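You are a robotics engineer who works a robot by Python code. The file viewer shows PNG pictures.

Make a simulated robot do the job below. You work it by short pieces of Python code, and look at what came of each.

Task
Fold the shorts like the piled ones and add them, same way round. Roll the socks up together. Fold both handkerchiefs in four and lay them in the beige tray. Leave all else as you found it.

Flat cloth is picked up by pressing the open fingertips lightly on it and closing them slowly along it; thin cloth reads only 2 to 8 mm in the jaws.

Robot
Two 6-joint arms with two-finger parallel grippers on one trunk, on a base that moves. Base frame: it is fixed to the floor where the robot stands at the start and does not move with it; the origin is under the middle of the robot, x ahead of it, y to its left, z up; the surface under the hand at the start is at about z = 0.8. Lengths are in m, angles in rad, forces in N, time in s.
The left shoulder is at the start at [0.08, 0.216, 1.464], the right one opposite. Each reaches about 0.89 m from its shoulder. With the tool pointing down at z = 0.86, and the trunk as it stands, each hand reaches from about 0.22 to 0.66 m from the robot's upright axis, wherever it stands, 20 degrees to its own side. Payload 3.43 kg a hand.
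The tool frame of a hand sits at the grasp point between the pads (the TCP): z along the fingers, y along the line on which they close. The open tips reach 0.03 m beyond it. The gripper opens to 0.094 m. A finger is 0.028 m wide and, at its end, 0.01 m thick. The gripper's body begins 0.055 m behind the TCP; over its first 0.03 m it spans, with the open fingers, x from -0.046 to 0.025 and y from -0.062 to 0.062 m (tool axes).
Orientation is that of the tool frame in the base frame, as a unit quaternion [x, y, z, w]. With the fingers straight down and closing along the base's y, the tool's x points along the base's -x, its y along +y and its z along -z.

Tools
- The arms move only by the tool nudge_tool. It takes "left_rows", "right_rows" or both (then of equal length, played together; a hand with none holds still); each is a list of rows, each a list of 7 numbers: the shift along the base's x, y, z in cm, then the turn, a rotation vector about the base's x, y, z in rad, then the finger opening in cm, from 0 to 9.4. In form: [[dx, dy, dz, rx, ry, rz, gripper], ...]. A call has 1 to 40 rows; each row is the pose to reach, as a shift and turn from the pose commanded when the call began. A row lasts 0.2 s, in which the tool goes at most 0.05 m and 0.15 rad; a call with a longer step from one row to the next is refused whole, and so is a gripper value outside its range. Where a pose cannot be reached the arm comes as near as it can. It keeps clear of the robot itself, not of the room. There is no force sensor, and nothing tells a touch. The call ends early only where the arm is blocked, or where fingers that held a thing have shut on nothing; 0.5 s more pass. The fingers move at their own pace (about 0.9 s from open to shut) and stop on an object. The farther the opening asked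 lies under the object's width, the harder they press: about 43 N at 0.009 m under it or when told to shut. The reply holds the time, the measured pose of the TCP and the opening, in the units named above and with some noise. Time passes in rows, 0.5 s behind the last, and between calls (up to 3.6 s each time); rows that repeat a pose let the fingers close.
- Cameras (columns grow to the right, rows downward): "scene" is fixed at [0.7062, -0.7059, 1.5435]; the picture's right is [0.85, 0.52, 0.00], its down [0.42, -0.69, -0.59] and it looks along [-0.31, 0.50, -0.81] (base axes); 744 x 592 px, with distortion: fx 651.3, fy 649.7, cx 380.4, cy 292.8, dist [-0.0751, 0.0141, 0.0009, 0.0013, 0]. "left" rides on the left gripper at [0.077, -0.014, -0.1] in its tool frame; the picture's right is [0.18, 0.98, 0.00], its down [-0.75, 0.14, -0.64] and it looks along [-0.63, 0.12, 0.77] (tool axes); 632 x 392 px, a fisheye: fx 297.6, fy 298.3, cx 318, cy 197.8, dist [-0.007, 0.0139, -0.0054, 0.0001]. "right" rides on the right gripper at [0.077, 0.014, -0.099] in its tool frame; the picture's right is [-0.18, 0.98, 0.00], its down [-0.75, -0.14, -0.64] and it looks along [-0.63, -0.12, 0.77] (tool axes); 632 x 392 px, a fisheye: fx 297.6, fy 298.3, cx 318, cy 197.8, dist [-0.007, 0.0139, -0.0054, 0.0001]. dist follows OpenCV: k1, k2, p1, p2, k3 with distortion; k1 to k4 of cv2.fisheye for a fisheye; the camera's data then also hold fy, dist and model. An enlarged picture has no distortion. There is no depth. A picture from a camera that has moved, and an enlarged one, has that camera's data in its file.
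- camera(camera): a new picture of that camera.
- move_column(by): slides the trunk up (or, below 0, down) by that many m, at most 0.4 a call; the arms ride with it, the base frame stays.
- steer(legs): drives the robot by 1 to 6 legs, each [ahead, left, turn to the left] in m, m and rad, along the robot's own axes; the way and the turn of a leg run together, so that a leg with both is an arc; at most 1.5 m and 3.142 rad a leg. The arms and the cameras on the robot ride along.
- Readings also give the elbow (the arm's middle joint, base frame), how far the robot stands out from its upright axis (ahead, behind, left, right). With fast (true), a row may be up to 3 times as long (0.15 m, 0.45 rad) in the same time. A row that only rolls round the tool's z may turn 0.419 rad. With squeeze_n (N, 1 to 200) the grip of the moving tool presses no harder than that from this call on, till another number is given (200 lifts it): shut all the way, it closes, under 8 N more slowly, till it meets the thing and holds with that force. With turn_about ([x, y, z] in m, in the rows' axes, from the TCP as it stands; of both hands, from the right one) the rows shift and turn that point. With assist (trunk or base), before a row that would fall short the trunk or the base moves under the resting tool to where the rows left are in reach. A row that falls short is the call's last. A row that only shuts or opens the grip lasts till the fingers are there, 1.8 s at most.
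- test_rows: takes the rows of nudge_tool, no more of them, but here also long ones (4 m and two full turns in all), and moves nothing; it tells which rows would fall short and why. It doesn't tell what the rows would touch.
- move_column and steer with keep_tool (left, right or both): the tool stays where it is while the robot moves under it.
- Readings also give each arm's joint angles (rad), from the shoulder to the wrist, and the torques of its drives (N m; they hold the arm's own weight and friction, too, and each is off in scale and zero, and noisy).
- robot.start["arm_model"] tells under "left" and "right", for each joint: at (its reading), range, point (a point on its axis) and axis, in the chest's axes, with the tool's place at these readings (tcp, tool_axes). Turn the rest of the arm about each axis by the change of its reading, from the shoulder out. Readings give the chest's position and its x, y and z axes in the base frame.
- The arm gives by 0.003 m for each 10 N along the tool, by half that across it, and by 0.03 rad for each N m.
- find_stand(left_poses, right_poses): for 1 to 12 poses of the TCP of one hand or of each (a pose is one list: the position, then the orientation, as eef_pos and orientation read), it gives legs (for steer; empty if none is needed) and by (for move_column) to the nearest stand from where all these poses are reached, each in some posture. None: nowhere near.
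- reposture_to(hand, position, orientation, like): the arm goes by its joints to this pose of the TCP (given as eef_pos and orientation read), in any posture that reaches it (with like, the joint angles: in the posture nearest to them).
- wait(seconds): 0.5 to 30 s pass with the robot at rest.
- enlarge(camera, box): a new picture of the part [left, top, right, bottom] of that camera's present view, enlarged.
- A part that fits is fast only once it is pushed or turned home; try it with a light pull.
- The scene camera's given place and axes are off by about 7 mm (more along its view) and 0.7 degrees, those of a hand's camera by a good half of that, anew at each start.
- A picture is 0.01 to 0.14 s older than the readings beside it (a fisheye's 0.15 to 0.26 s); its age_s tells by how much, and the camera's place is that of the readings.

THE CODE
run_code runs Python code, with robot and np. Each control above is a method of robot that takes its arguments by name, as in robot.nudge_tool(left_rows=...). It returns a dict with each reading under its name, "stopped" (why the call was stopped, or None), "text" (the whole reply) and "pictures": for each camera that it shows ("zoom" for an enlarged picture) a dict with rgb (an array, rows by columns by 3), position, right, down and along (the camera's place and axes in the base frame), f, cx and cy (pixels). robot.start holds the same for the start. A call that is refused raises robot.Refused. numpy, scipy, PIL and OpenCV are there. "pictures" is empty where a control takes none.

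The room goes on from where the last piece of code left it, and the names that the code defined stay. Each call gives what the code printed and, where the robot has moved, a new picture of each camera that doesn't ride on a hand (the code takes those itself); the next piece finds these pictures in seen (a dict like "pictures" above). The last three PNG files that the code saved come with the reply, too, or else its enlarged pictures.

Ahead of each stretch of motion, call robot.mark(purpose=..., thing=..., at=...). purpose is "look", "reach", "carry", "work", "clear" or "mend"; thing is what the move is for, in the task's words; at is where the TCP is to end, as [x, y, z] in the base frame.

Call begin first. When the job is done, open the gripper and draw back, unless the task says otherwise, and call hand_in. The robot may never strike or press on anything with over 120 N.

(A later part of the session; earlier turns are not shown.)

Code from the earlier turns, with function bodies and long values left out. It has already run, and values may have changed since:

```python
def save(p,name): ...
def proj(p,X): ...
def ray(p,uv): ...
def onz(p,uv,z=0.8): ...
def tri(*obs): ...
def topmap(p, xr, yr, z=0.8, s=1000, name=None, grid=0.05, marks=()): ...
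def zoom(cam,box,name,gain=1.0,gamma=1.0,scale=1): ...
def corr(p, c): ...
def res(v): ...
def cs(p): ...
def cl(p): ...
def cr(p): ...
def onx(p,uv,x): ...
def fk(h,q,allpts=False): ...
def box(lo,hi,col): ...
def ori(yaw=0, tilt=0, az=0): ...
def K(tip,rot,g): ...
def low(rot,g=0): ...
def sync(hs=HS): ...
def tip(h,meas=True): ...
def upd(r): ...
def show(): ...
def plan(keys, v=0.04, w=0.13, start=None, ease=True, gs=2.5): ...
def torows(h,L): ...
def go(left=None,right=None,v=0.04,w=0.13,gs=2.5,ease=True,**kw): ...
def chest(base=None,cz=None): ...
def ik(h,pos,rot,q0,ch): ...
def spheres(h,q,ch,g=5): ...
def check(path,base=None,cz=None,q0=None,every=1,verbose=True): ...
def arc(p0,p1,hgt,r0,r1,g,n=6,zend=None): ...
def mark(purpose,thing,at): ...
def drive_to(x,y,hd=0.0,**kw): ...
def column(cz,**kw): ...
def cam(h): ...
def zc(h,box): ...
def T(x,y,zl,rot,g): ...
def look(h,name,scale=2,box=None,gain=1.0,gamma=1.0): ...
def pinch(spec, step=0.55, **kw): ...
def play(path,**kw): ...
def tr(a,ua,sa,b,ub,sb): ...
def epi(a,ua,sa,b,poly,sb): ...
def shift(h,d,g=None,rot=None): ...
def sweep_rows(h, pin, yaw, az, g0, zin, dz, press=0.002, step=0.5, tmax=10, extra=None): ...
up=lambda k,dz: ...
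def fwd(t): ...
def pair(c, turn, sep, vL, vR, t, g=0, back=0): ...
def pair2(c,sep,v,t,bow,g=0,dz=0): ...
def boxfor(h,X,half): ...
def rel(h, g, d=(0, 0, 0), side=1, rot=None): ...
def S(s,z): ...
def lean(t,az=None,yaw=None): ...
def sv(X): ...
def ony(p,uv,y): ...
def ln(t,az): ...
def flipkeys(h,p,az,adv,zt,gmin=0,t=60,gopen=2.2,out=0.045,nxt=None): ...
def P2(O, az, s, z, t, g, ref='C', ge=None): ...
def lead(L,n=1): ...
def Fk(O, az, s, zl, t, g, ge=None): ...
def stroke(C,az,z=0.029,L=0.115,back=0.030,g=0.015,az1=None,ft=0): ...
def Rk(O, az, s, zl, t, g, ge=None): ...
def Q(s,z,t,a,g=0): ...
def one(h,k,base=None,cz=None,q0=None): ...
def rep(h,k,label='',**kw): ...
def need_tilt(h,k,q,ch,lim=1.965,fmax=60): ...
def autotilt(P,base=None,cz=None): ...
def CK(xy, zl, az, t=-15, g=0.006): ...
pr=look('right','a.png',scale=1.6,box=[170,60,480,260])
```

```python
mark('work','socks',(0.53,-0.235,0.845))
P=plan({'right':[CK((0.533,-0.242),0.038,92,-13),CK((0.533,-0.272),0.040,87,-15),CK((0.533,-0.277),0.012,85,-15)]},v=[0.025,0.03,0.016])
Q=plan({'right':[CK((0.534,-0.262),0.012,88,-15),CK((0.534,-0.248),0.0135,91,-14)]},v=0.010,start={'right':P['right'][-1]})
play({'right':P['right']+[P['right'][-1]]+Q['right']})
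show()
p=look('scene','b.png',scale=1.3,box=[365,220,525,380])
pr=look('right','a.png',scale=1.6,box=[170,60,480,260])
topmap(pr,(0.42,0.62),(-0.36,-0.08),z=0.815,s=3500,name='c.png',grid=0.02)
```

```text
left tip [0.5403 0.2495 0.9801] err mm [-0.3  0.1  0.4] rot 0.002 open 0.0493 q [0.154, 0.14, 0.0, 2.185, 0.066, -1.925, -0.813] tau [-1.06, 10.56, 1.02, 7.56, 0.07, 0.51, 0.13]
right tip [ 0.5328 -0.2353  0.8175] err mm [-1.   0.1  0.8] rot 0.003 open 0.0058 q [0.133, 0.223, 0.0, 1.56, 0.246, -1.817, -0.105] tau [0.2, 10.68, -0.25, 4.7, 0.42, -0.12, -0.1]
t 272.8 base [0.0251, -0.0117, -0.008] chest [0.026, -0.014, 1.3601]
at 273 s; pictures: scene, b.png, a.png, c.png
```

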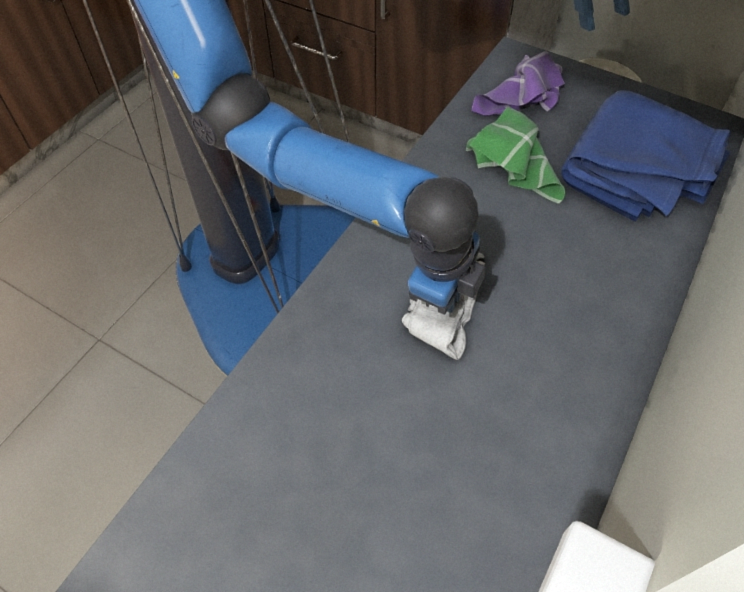

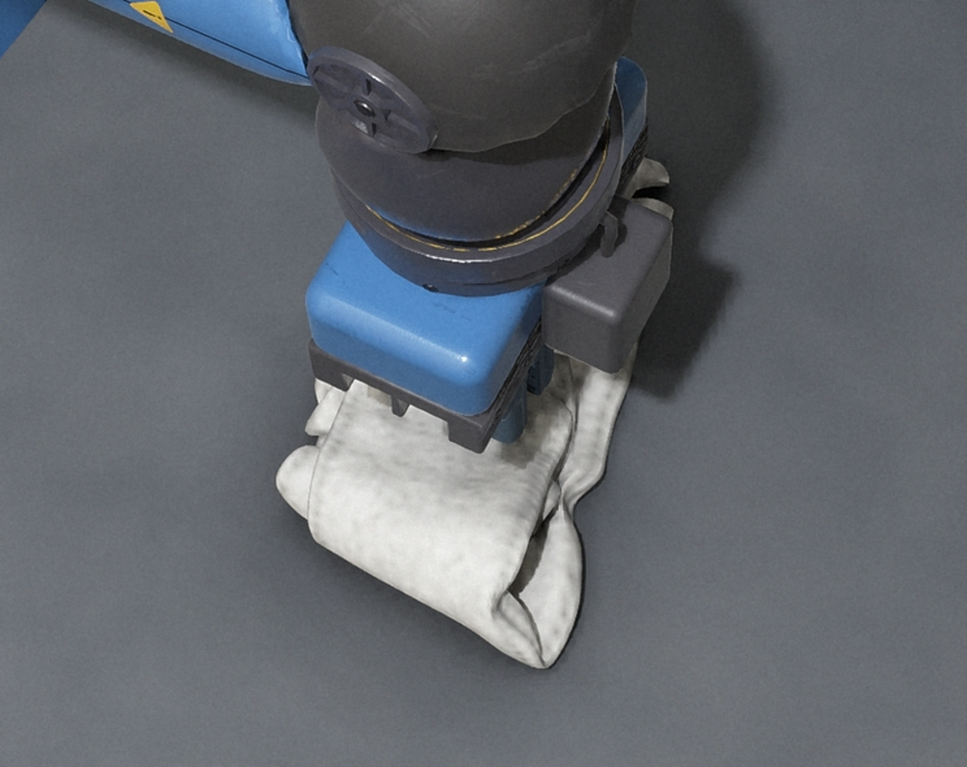

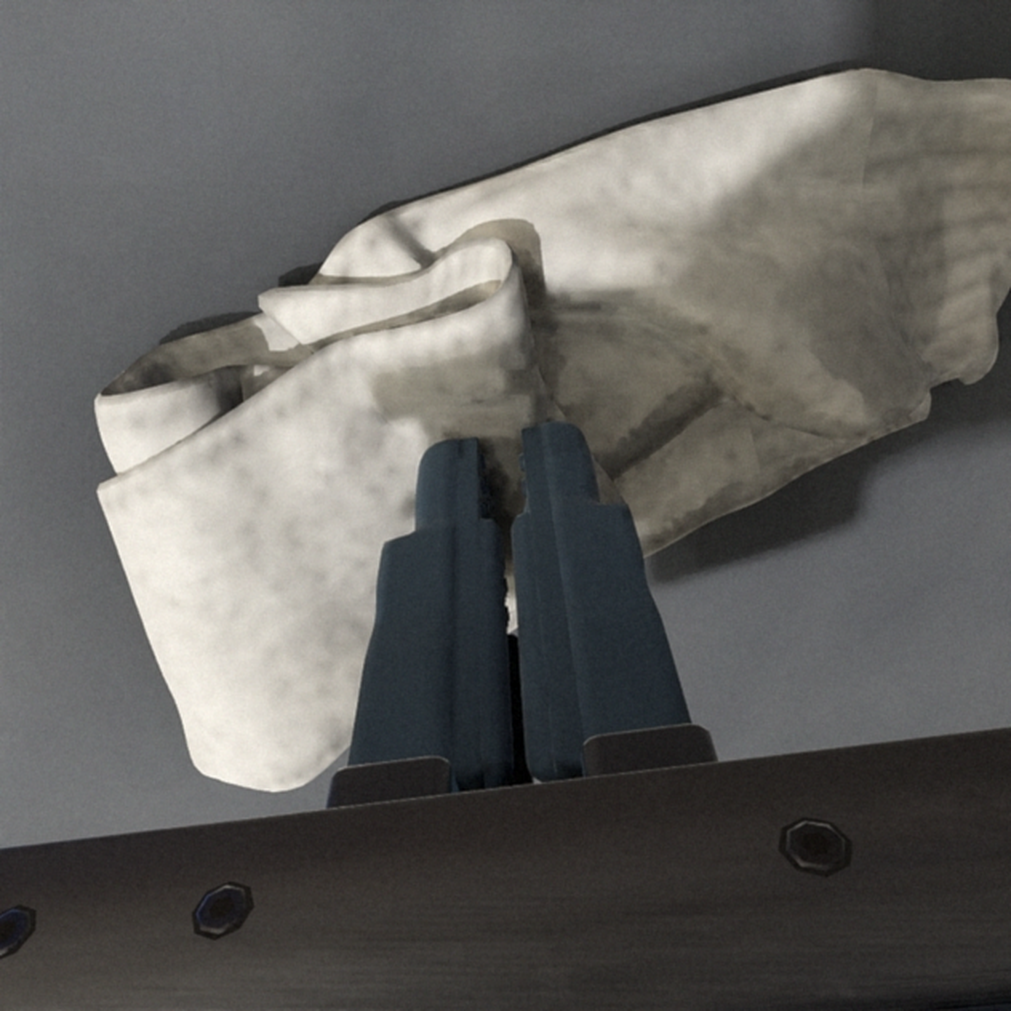

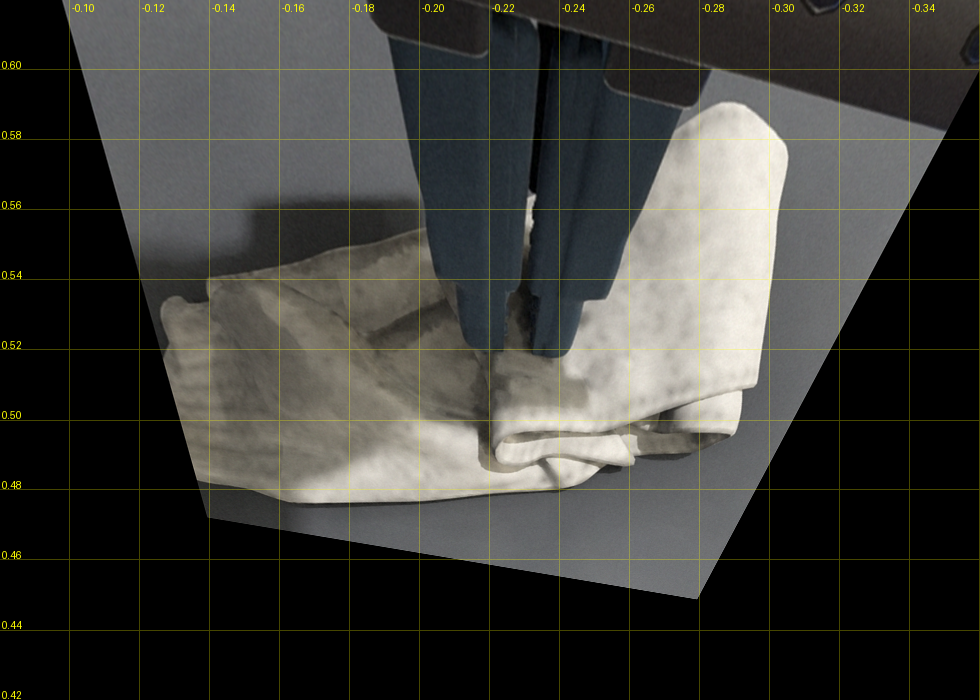

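```python
go(right=[CK((0.534,-0.248),0.0085,91,-14)],v=0.006)
show()
pr=look('right','a.png',scale=1.6,box=[170,60,480,260])
```

```text
left tip [0.5401 0.2496 0.9803] err mm [-0.5  0.2  0.6] rot 0.002 open 0.0493 q [0.154, 0.14, 0.0, 2.185, 0.066, -1.925, -0.813] tau [-1.09, 10.05, 1.11, 7.78, 0.08, 0.57, 0.13]
right tip [ 0.5332 -0.2355  0.8138] err mm [-0.6 -0.1  2.1] rot 0.003 open 0.0058 q [0.134, 0.223, 0.0, 1.548, 0.246, -1.805, -0.106] tau [0.01, 10.06, -0.16, 3.74, 0.21, 0.23, -0.22]
t 273.4 base [0.0251, -0.0117, -0.008] chest [0.0258, -0.014, 1.3601]
at 274 s; pictures: scene, a.png
```

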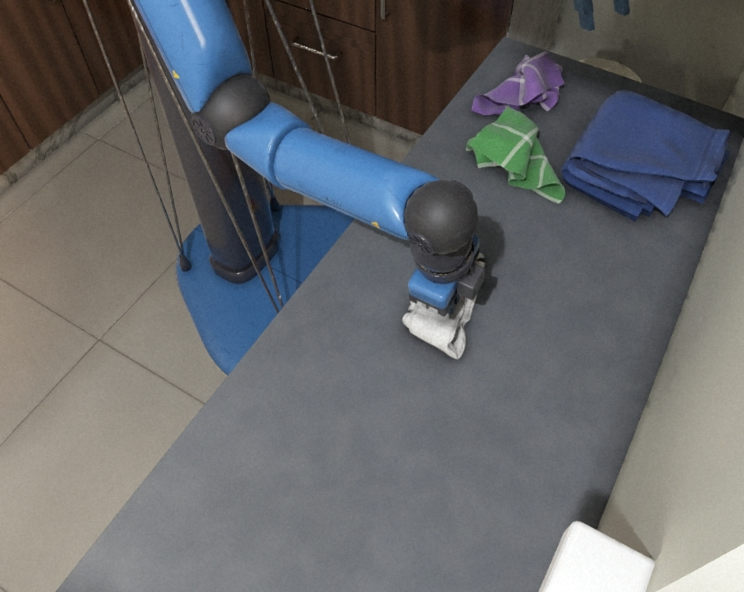

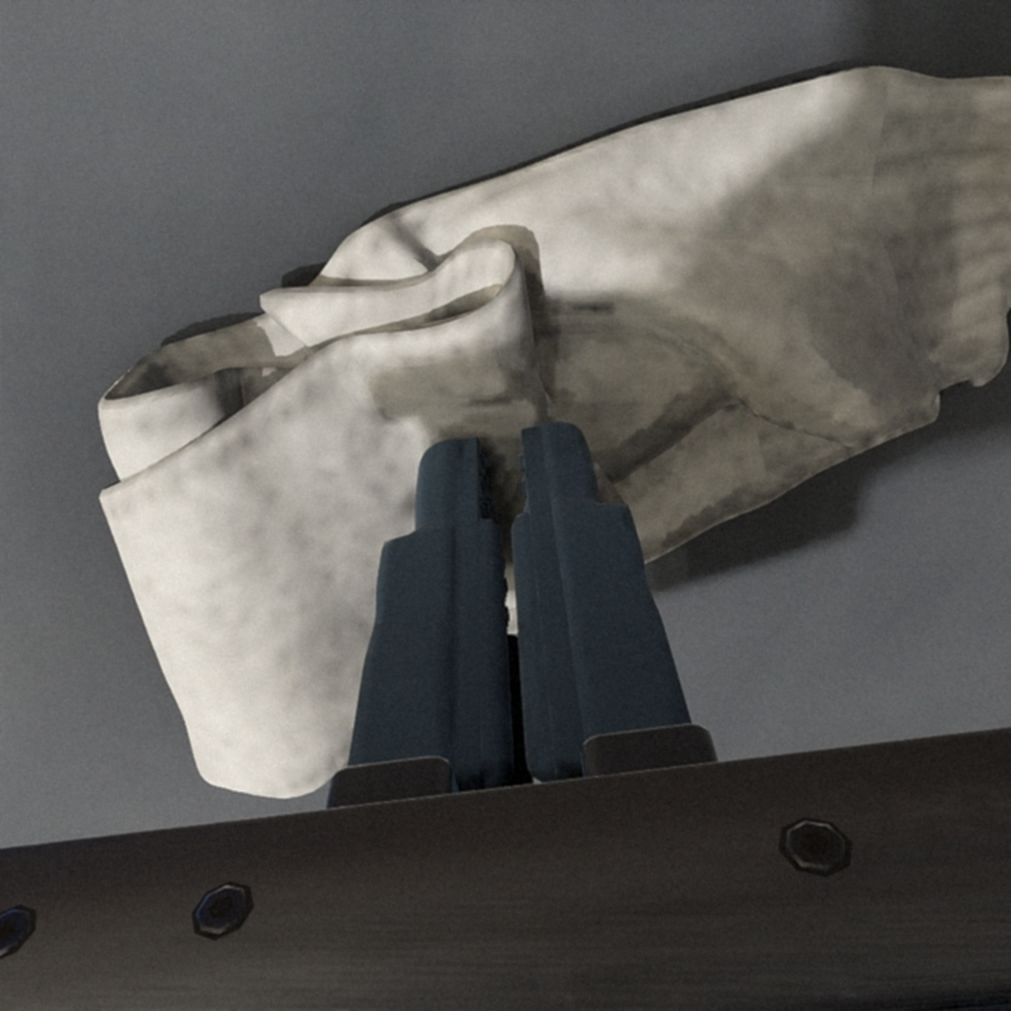

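```python
go(right=[CK((0.5335,-0.224),0.0105,95,-12)],v=0.008)
show()
p=look('scene','b.png',scale=1.3,box=[365,220,525,380])
pr=look('right','a.png',scale=1.6,box=[170,60,480,260])
topmap(pr,(0.42,0.62),(-0.36,-0.08),z=0.815,s=3500,name='c.png',grid=0.02)
```

```text
left tip [0.5404 0.2495 0.9801] err mm [-0.2  0.1  0.4] rot 0.002 open 0.0493 q [0.154, 0.14, 0.0, 2.185, 0.066, -1.925, -0.813] tau [-0.91, 10.69, 1.05, 7.95, 0.05, 0.49, 0.11]
right tip [ 0.5313 -0.2108  0.8142] err mm [-1.   0.5  1. ] rot 0.003 open 0.0058 q [0.058, 0.215, 0.0, 1.567, 0.211, -1.806, -0.108] tau [-0.21, 10.9, -0.33, 4.36, 0.3, -0.01, -0.2]
t 275.2 base [0.0251, -0.0117, -0.008] chest [0.0261, -0.014, 1.3601]
at 275 s; pictures: scene, b.png, a.png, c.png
```

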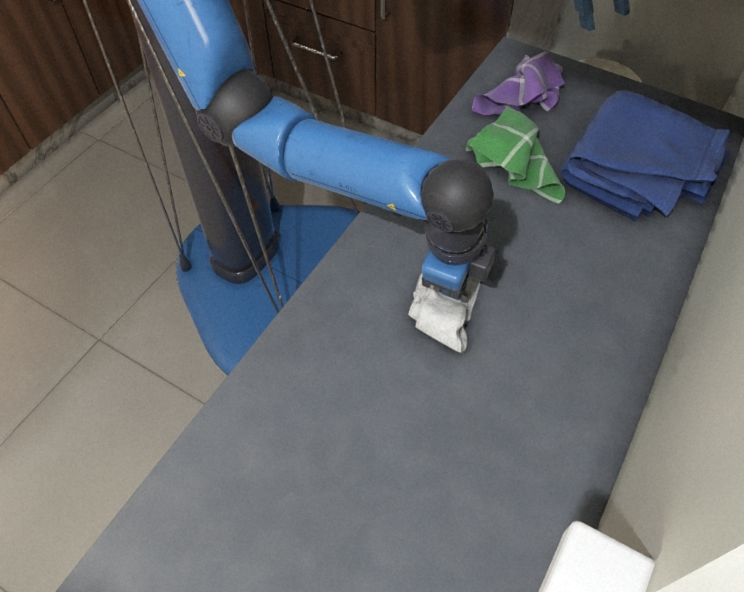

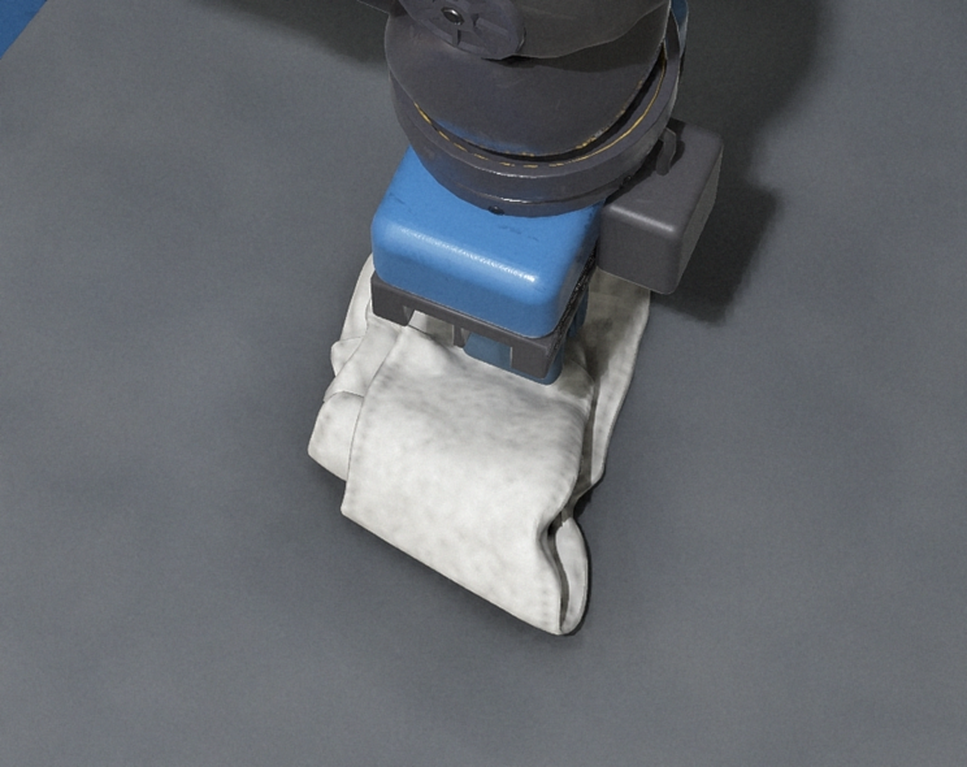

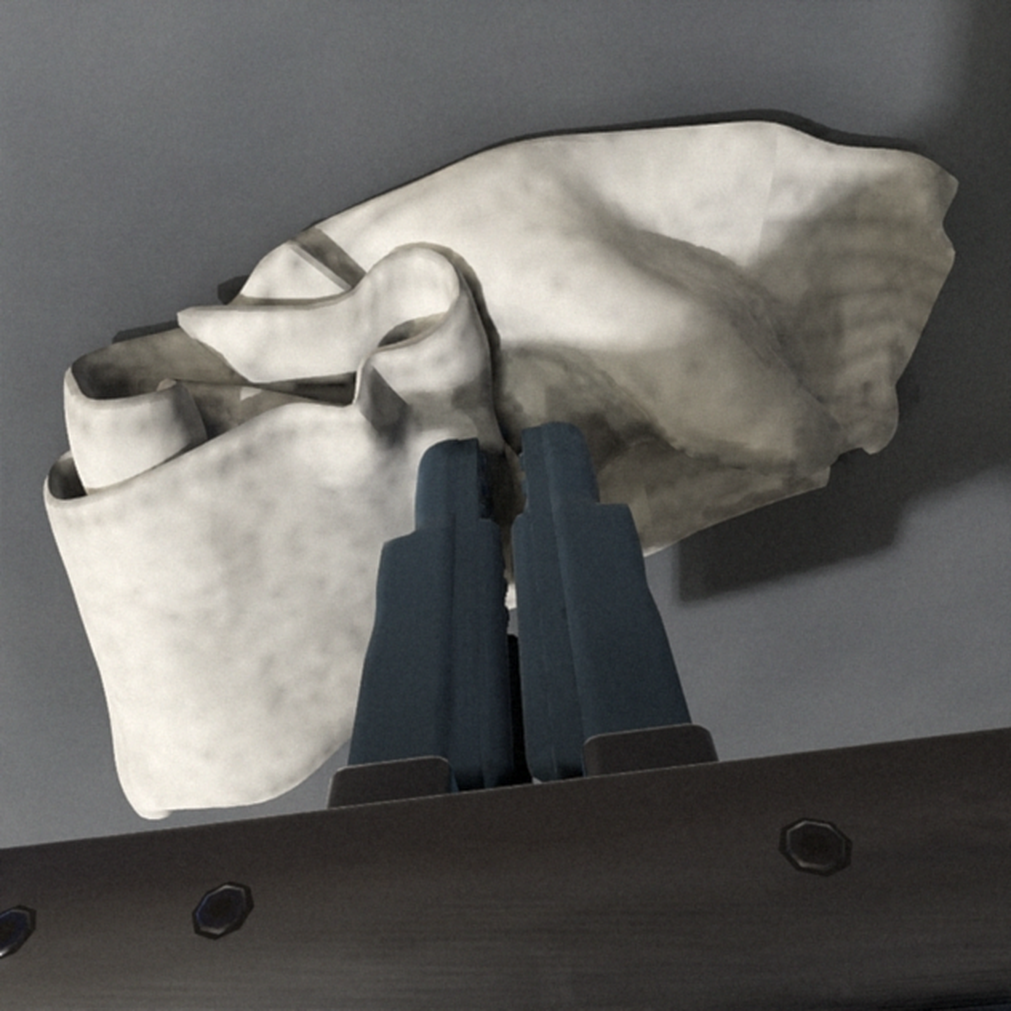

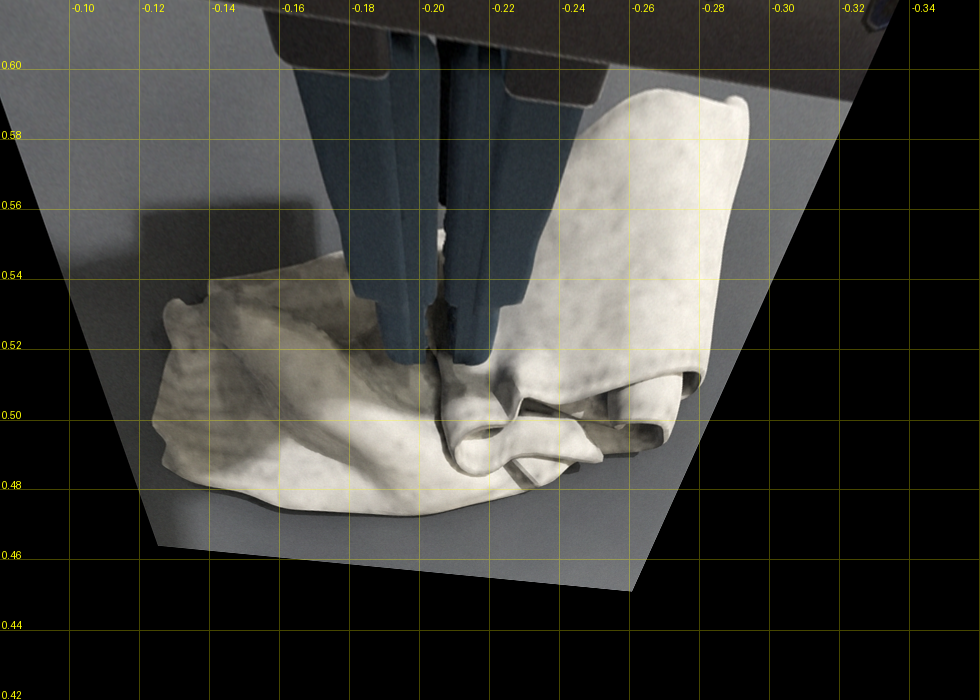

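```python
mark('reach','socks',(0.532,-0.285,0.87))
go(right=[CK((0.5335,-0.226),0.036,94,-12),Fk((0.533,-0.25),88,0,0.048,-14,0.025),Fk((0.533,-0.266),85,0,0.046,-15,0.036)],v=[0.02,0.03,0.025])
show()
p=look('scene','b.png',scale=1.3,box=[365,220,525,380])
pr=look('right','a.png',scale=1.6,box=[220,60,530,260])
topmap(pr,(0.42,0.62),(-0.36,-0.08),z=0.815,s=3500,name='c.png',grid=0.02,marks=[tip('right')])
```

```text
left tip [0.5403 0.2497 0.9801] err mm [-0.3  0.3  0.4] rot 0.002 open 0.0493 q [0.154, 0.14, 0.0, 2.185, 0.066, -1.925, -0.813] tau [-1.11, 10.5, 0.99, 7.64, 0.05, 0.47, 0.14]
right tip [ 0.5306 -0.2834  0.8421] err mm [-0.9 -0.1  0.8] rot 0.003 open 0.0358 q [0.257, 0.237, 0.0, 1.614, 0.272, -1.888, -0.098] tau [0.33, 10.55, -0.24, 4.88, 0.22, 0.04, -0.18]
t 276.8 base [0.0251, -0.0117, -0.008] chest [0.0261, -0.0138, 1.3601]
at 277 s; pictures: scene, b.png, a.png, c.png
```

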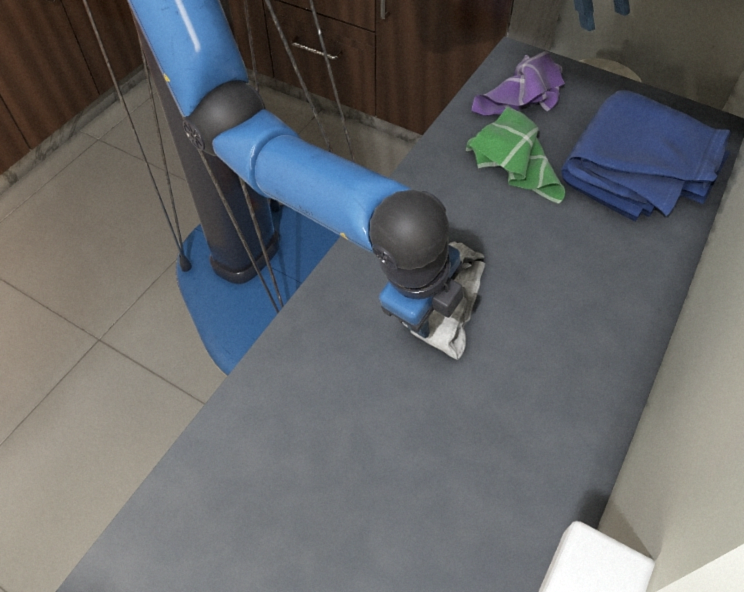

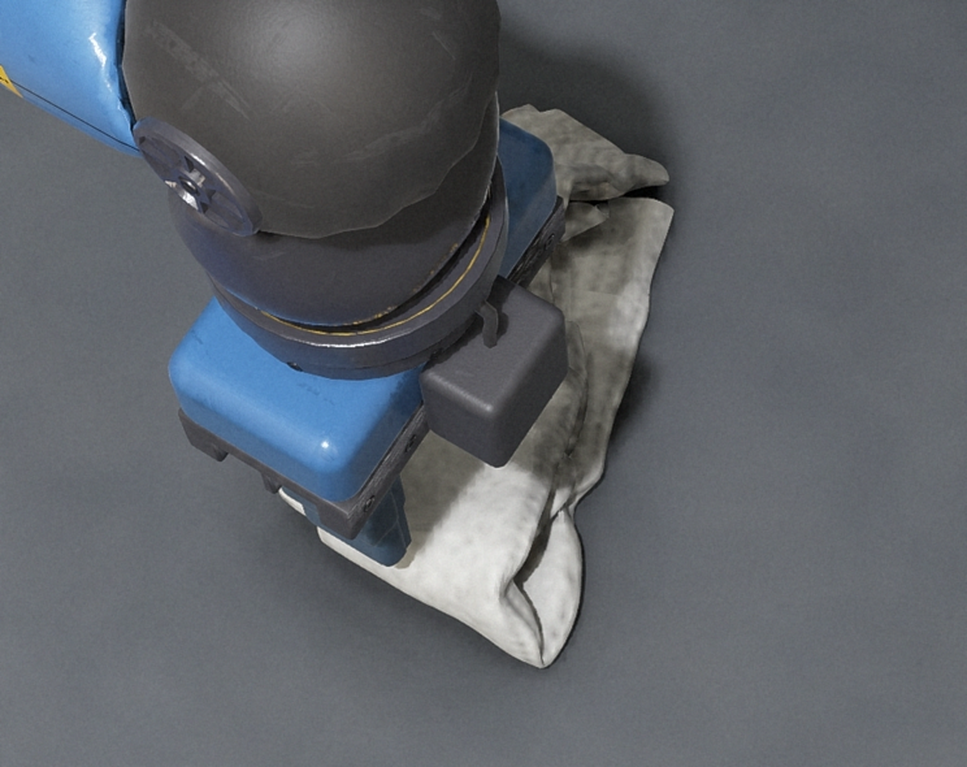

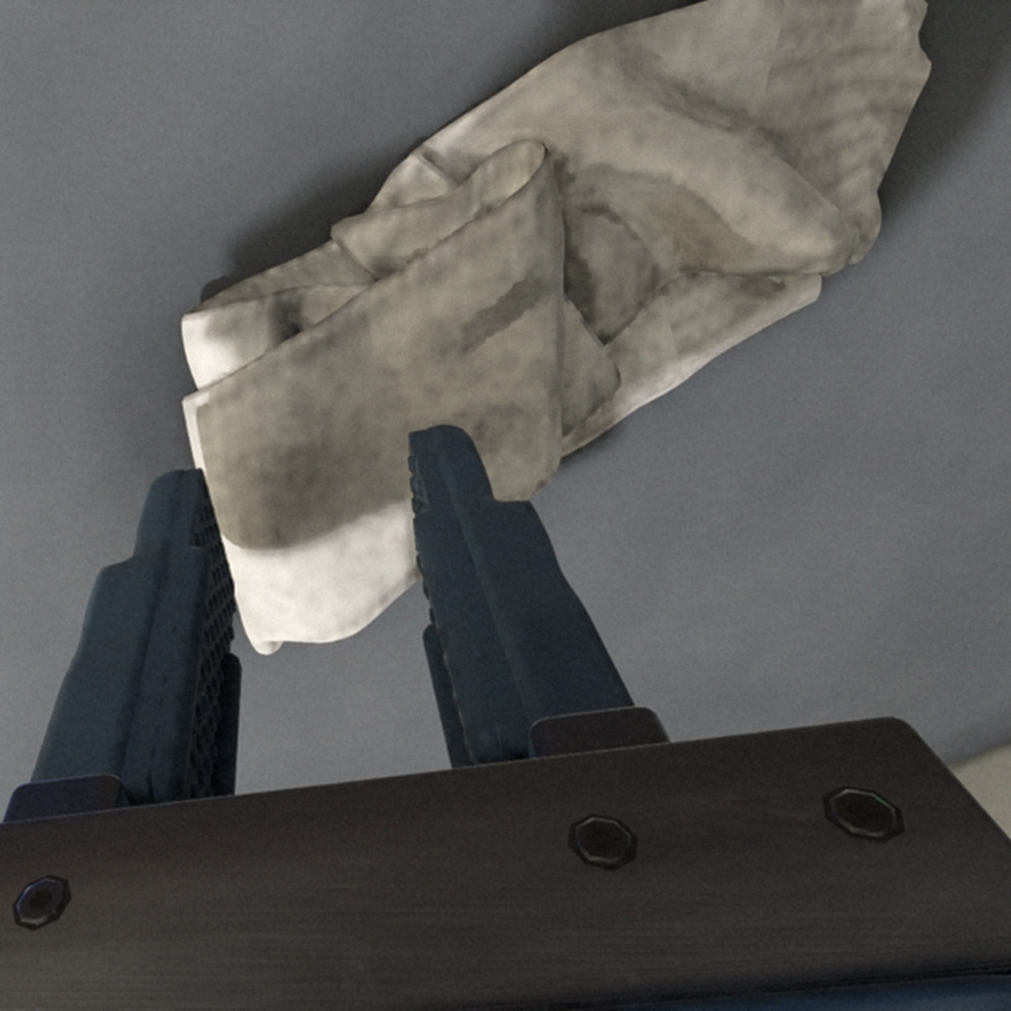

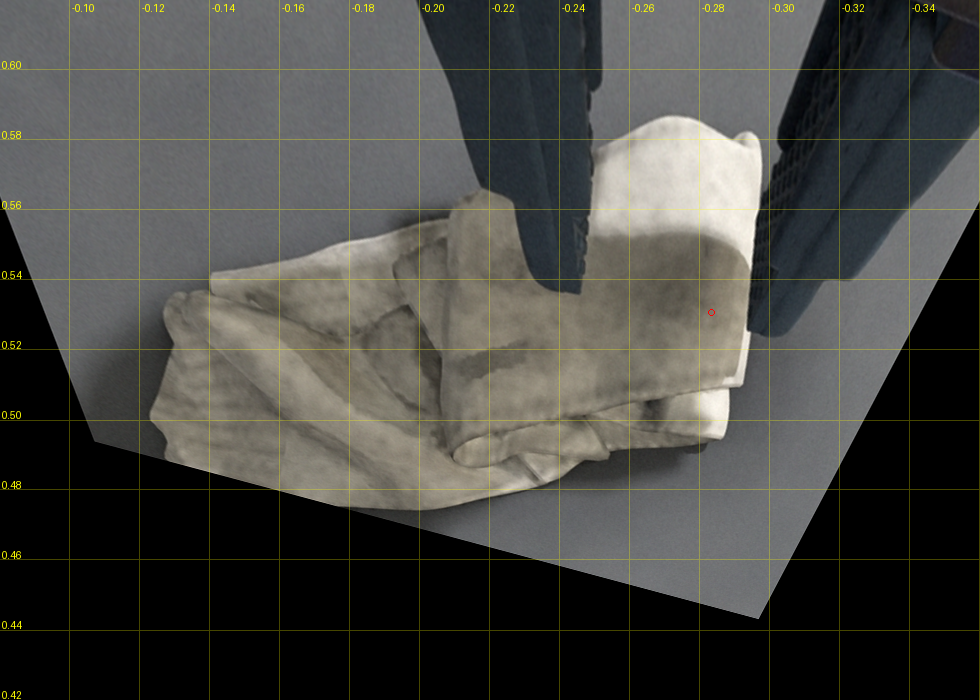

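```python
pl=cam('left'); print(proj(pl,np.array([0.53,-0.22,0.81])))
try:
    look('left','b.png',scale=1.6,box=boxfor('left',(0.53,-0.22,0.81),45))
except Exception as e: print(e)
look('right','a.png',scale=1.8,box=[290,70,450,220],gamma=0.8)
look('scene','c.png',scale=1.3,box=[395,260,505,370],gamma=0.8)
```

```text
[ 59.0865 201.2309]
at 277 s; pictures: b.png, a.png, c.png
```

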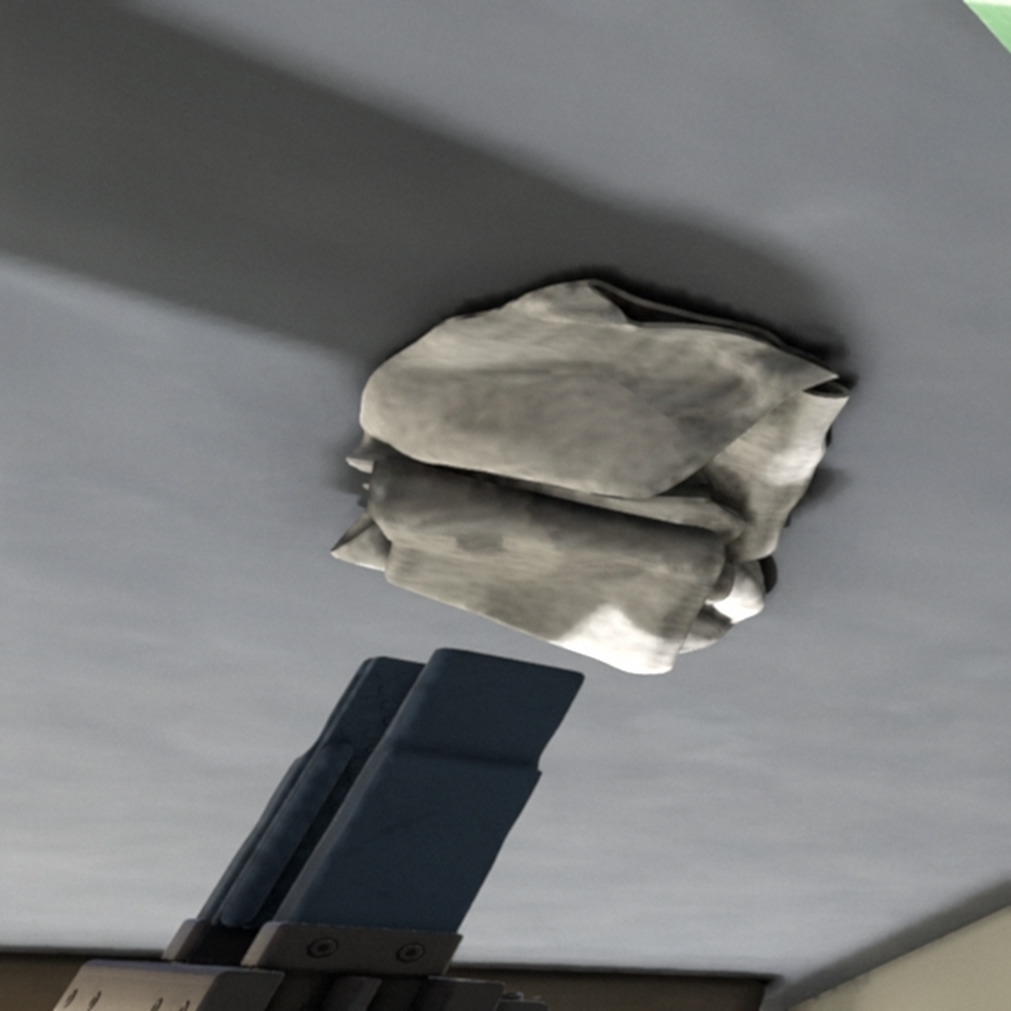

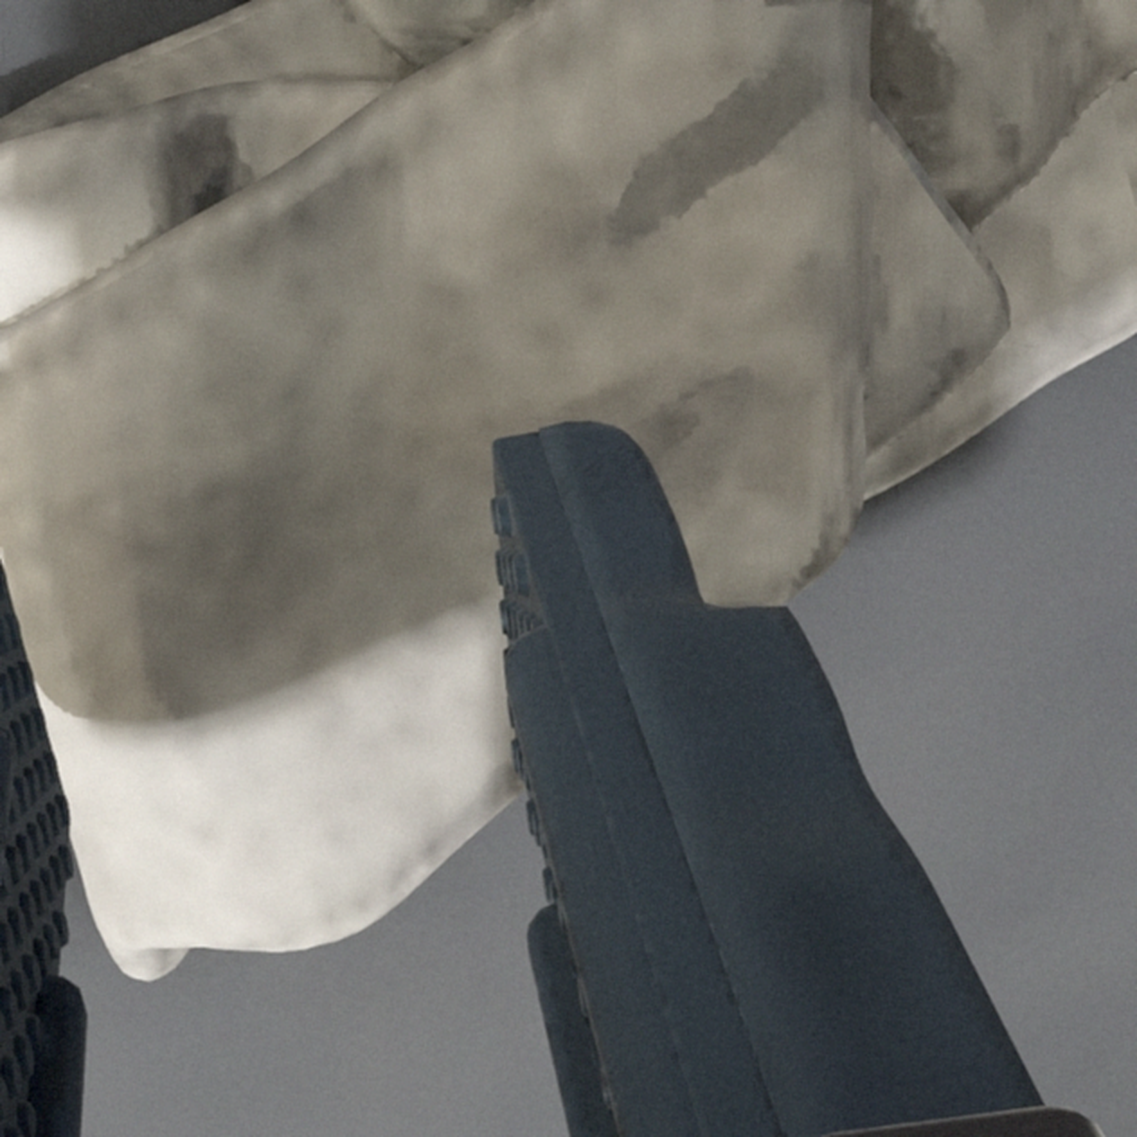

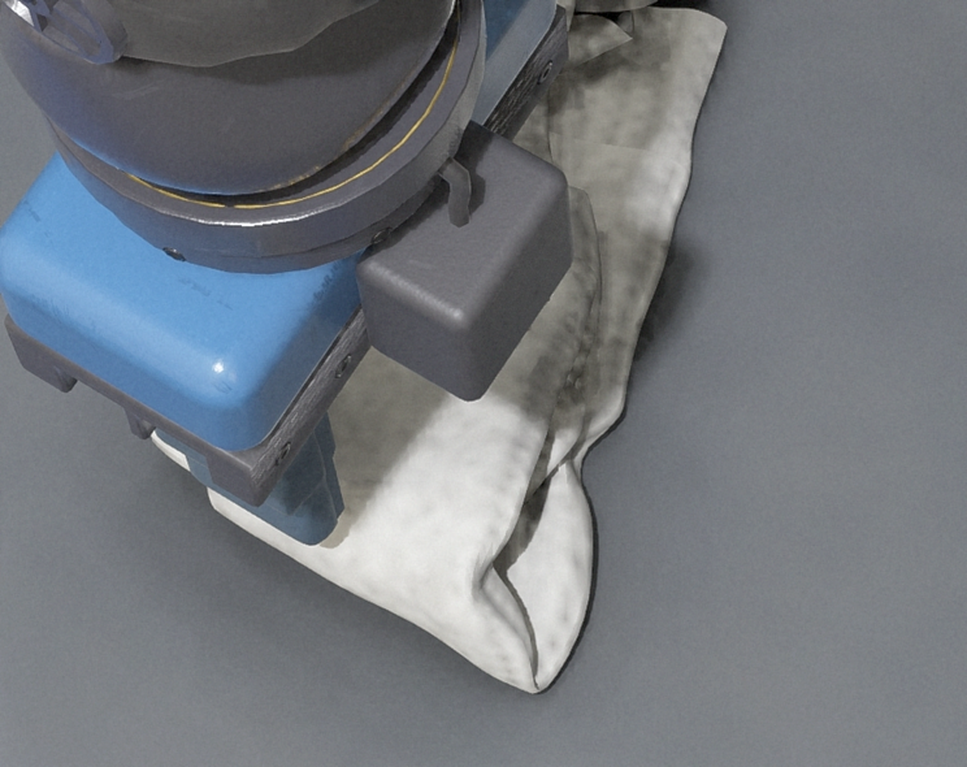

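```python
mark('mend','socks',(0.522,-0.222,0.865))
go(right=[Rk((0.524,-0.262),88,0,0.043,-8,0.034),Rk((0.522,-0.240),90,0,0.036,0,0.032)],v=0.025)
show()
p=look('scene','b.png',scale=1.3,box=[365,220,525,380])
pr=look('right','a.png',scale=1.6,box=[200,60,480,260],gamma=0.8)
topmap(pr,(0.42,0.62),(-0.36,-0.08),z=0.822,s=3500,name='c.png',grid=0.02,marks=[tip('right')])
```

```text
left tip [0.5404 0.2496 0.9801] err mm [-0.2  0.2  0.4] rot 0.002 open 0.0493 q [0.154, 0.14, 0.0, 2.185, 0.066, -1.925, -0.813] tau [-1.02, 10.36, 1.08, 7.51, 0.15, 0.52, 0.13]
right tip [ 0.5212 -0.2241  0.8373] err mm [-0.8 -0.1  1.3] rot 0.006 open 0.0329 q [-0.026, 0.185, 0.0, 1.695, -0.007, -1.88, 0.016] tau [0.55, 9.8, -0.16, 4.49, 0.08, 0.23, -0.13]
t 278.1 base [0.0251, -0.0117, -0.008] chest [0.0261, -0.0139, 1.3601]
at 278 s; pictures: scene, b.png, a.png, c.png
```

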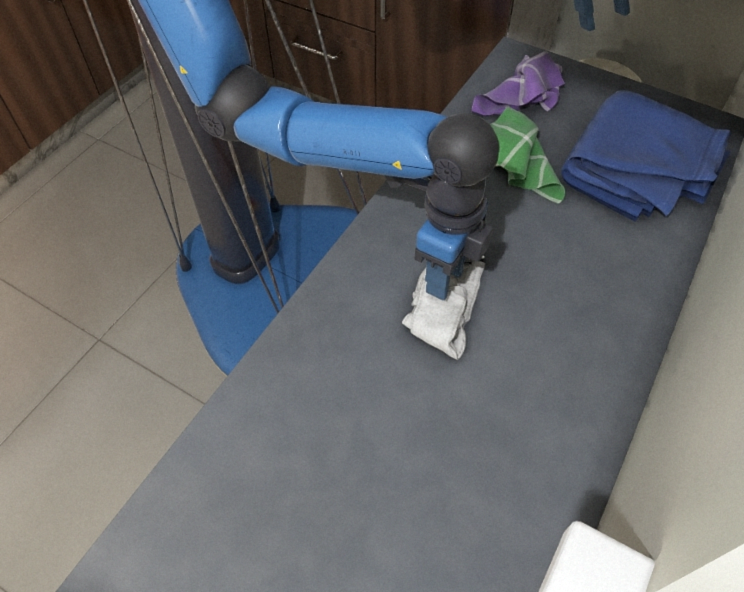

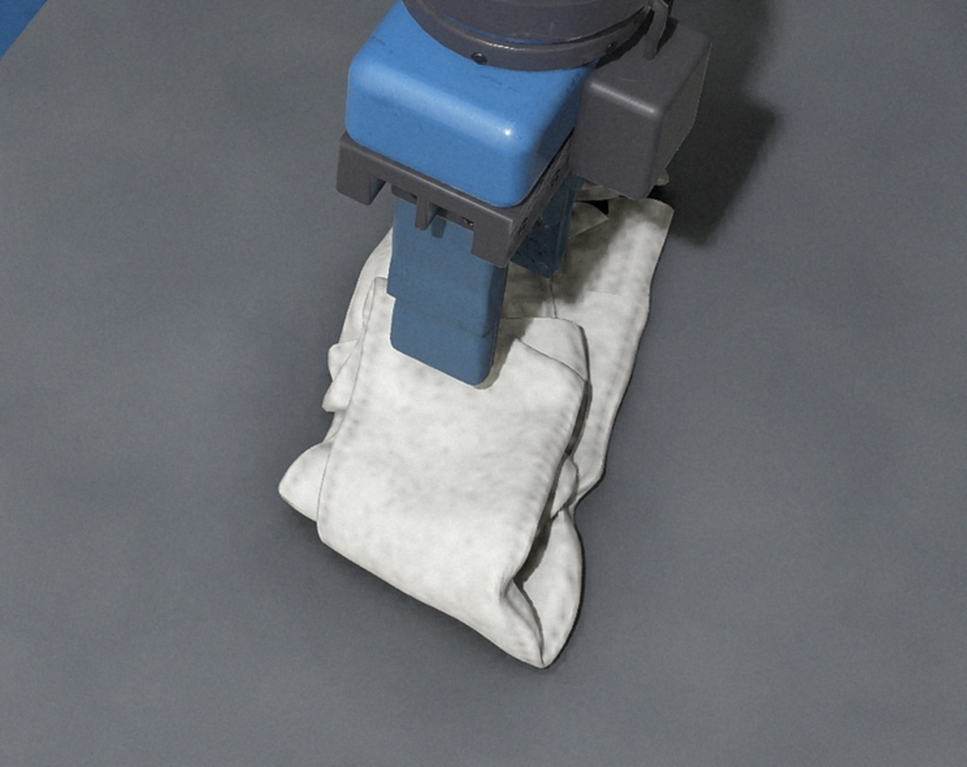

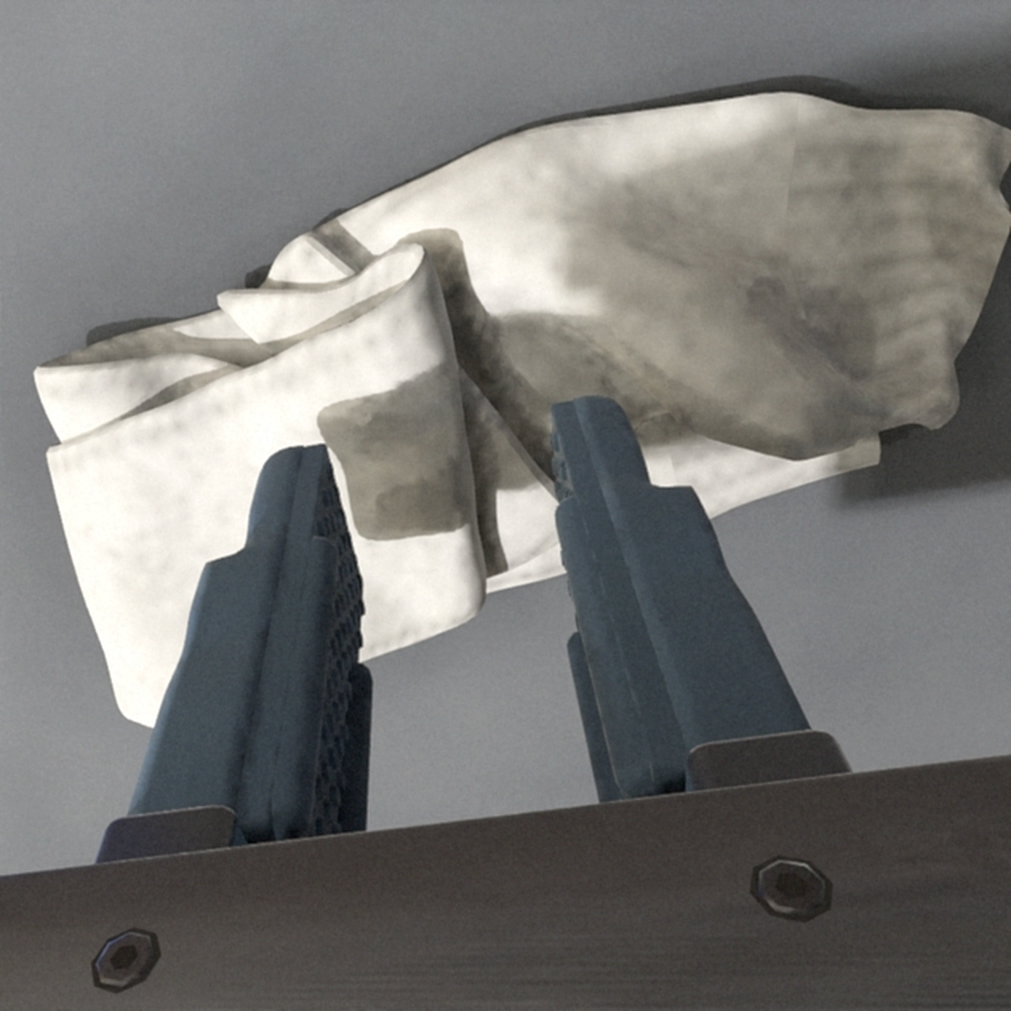

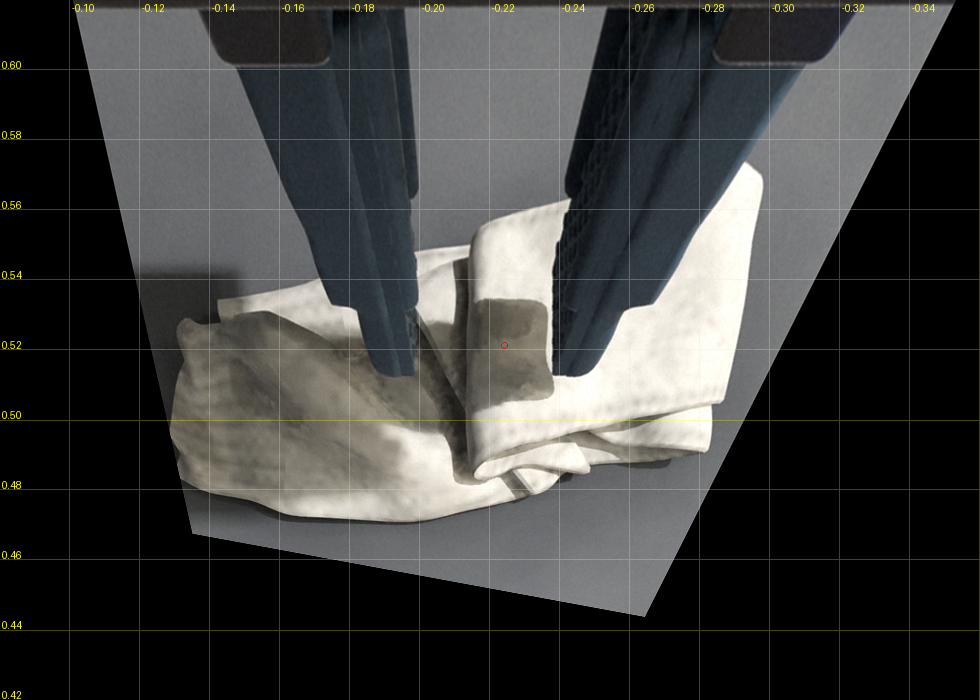

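```python
go(right=[Rk((0.519,-0.241),90,0,0.0135,0,0.032)],v=0.012)
show()
p=look('scene','b.png',scale=1.3,box=[385,250,505,370])
pr=look('right','a.png',scale=1.6,box=[200,60,480,260],gamma=0.8)
look('left','c.png',scale=1.4,box=boxfor('left',(0.53,-0.22,0.81),45))
```

```text
left tip [0.5403 0.2496 0.9801] err mm [-0.3  0.2  0.4] rot 0.002 open 0.0493 q [0.154, 0.14, 0.0, 2.185, 0.066, -1.925, -0.813] tau [-0.93, 10.4, 0.94, 7.66, 0.08, 0.49, 0.13]
right tip [ 0.5183 -0.2249  0.8147] err mm [-0.7  0.1  1.2] rot 0.004 open 0.0329 q [-0.023, 0.168, 0.0, 1.648, -0.003, -1.815, 0.014] tau [0.42, 9.19, -0.26, 4.72, -0.08, 0.09, -0.2]
t 279.1 base [0.0251, -0.0117, -0.008] chest [0.0261, -0.0139, 1.3601]
at 279 s; pictures: scene, b.png, a.png, c.png
```

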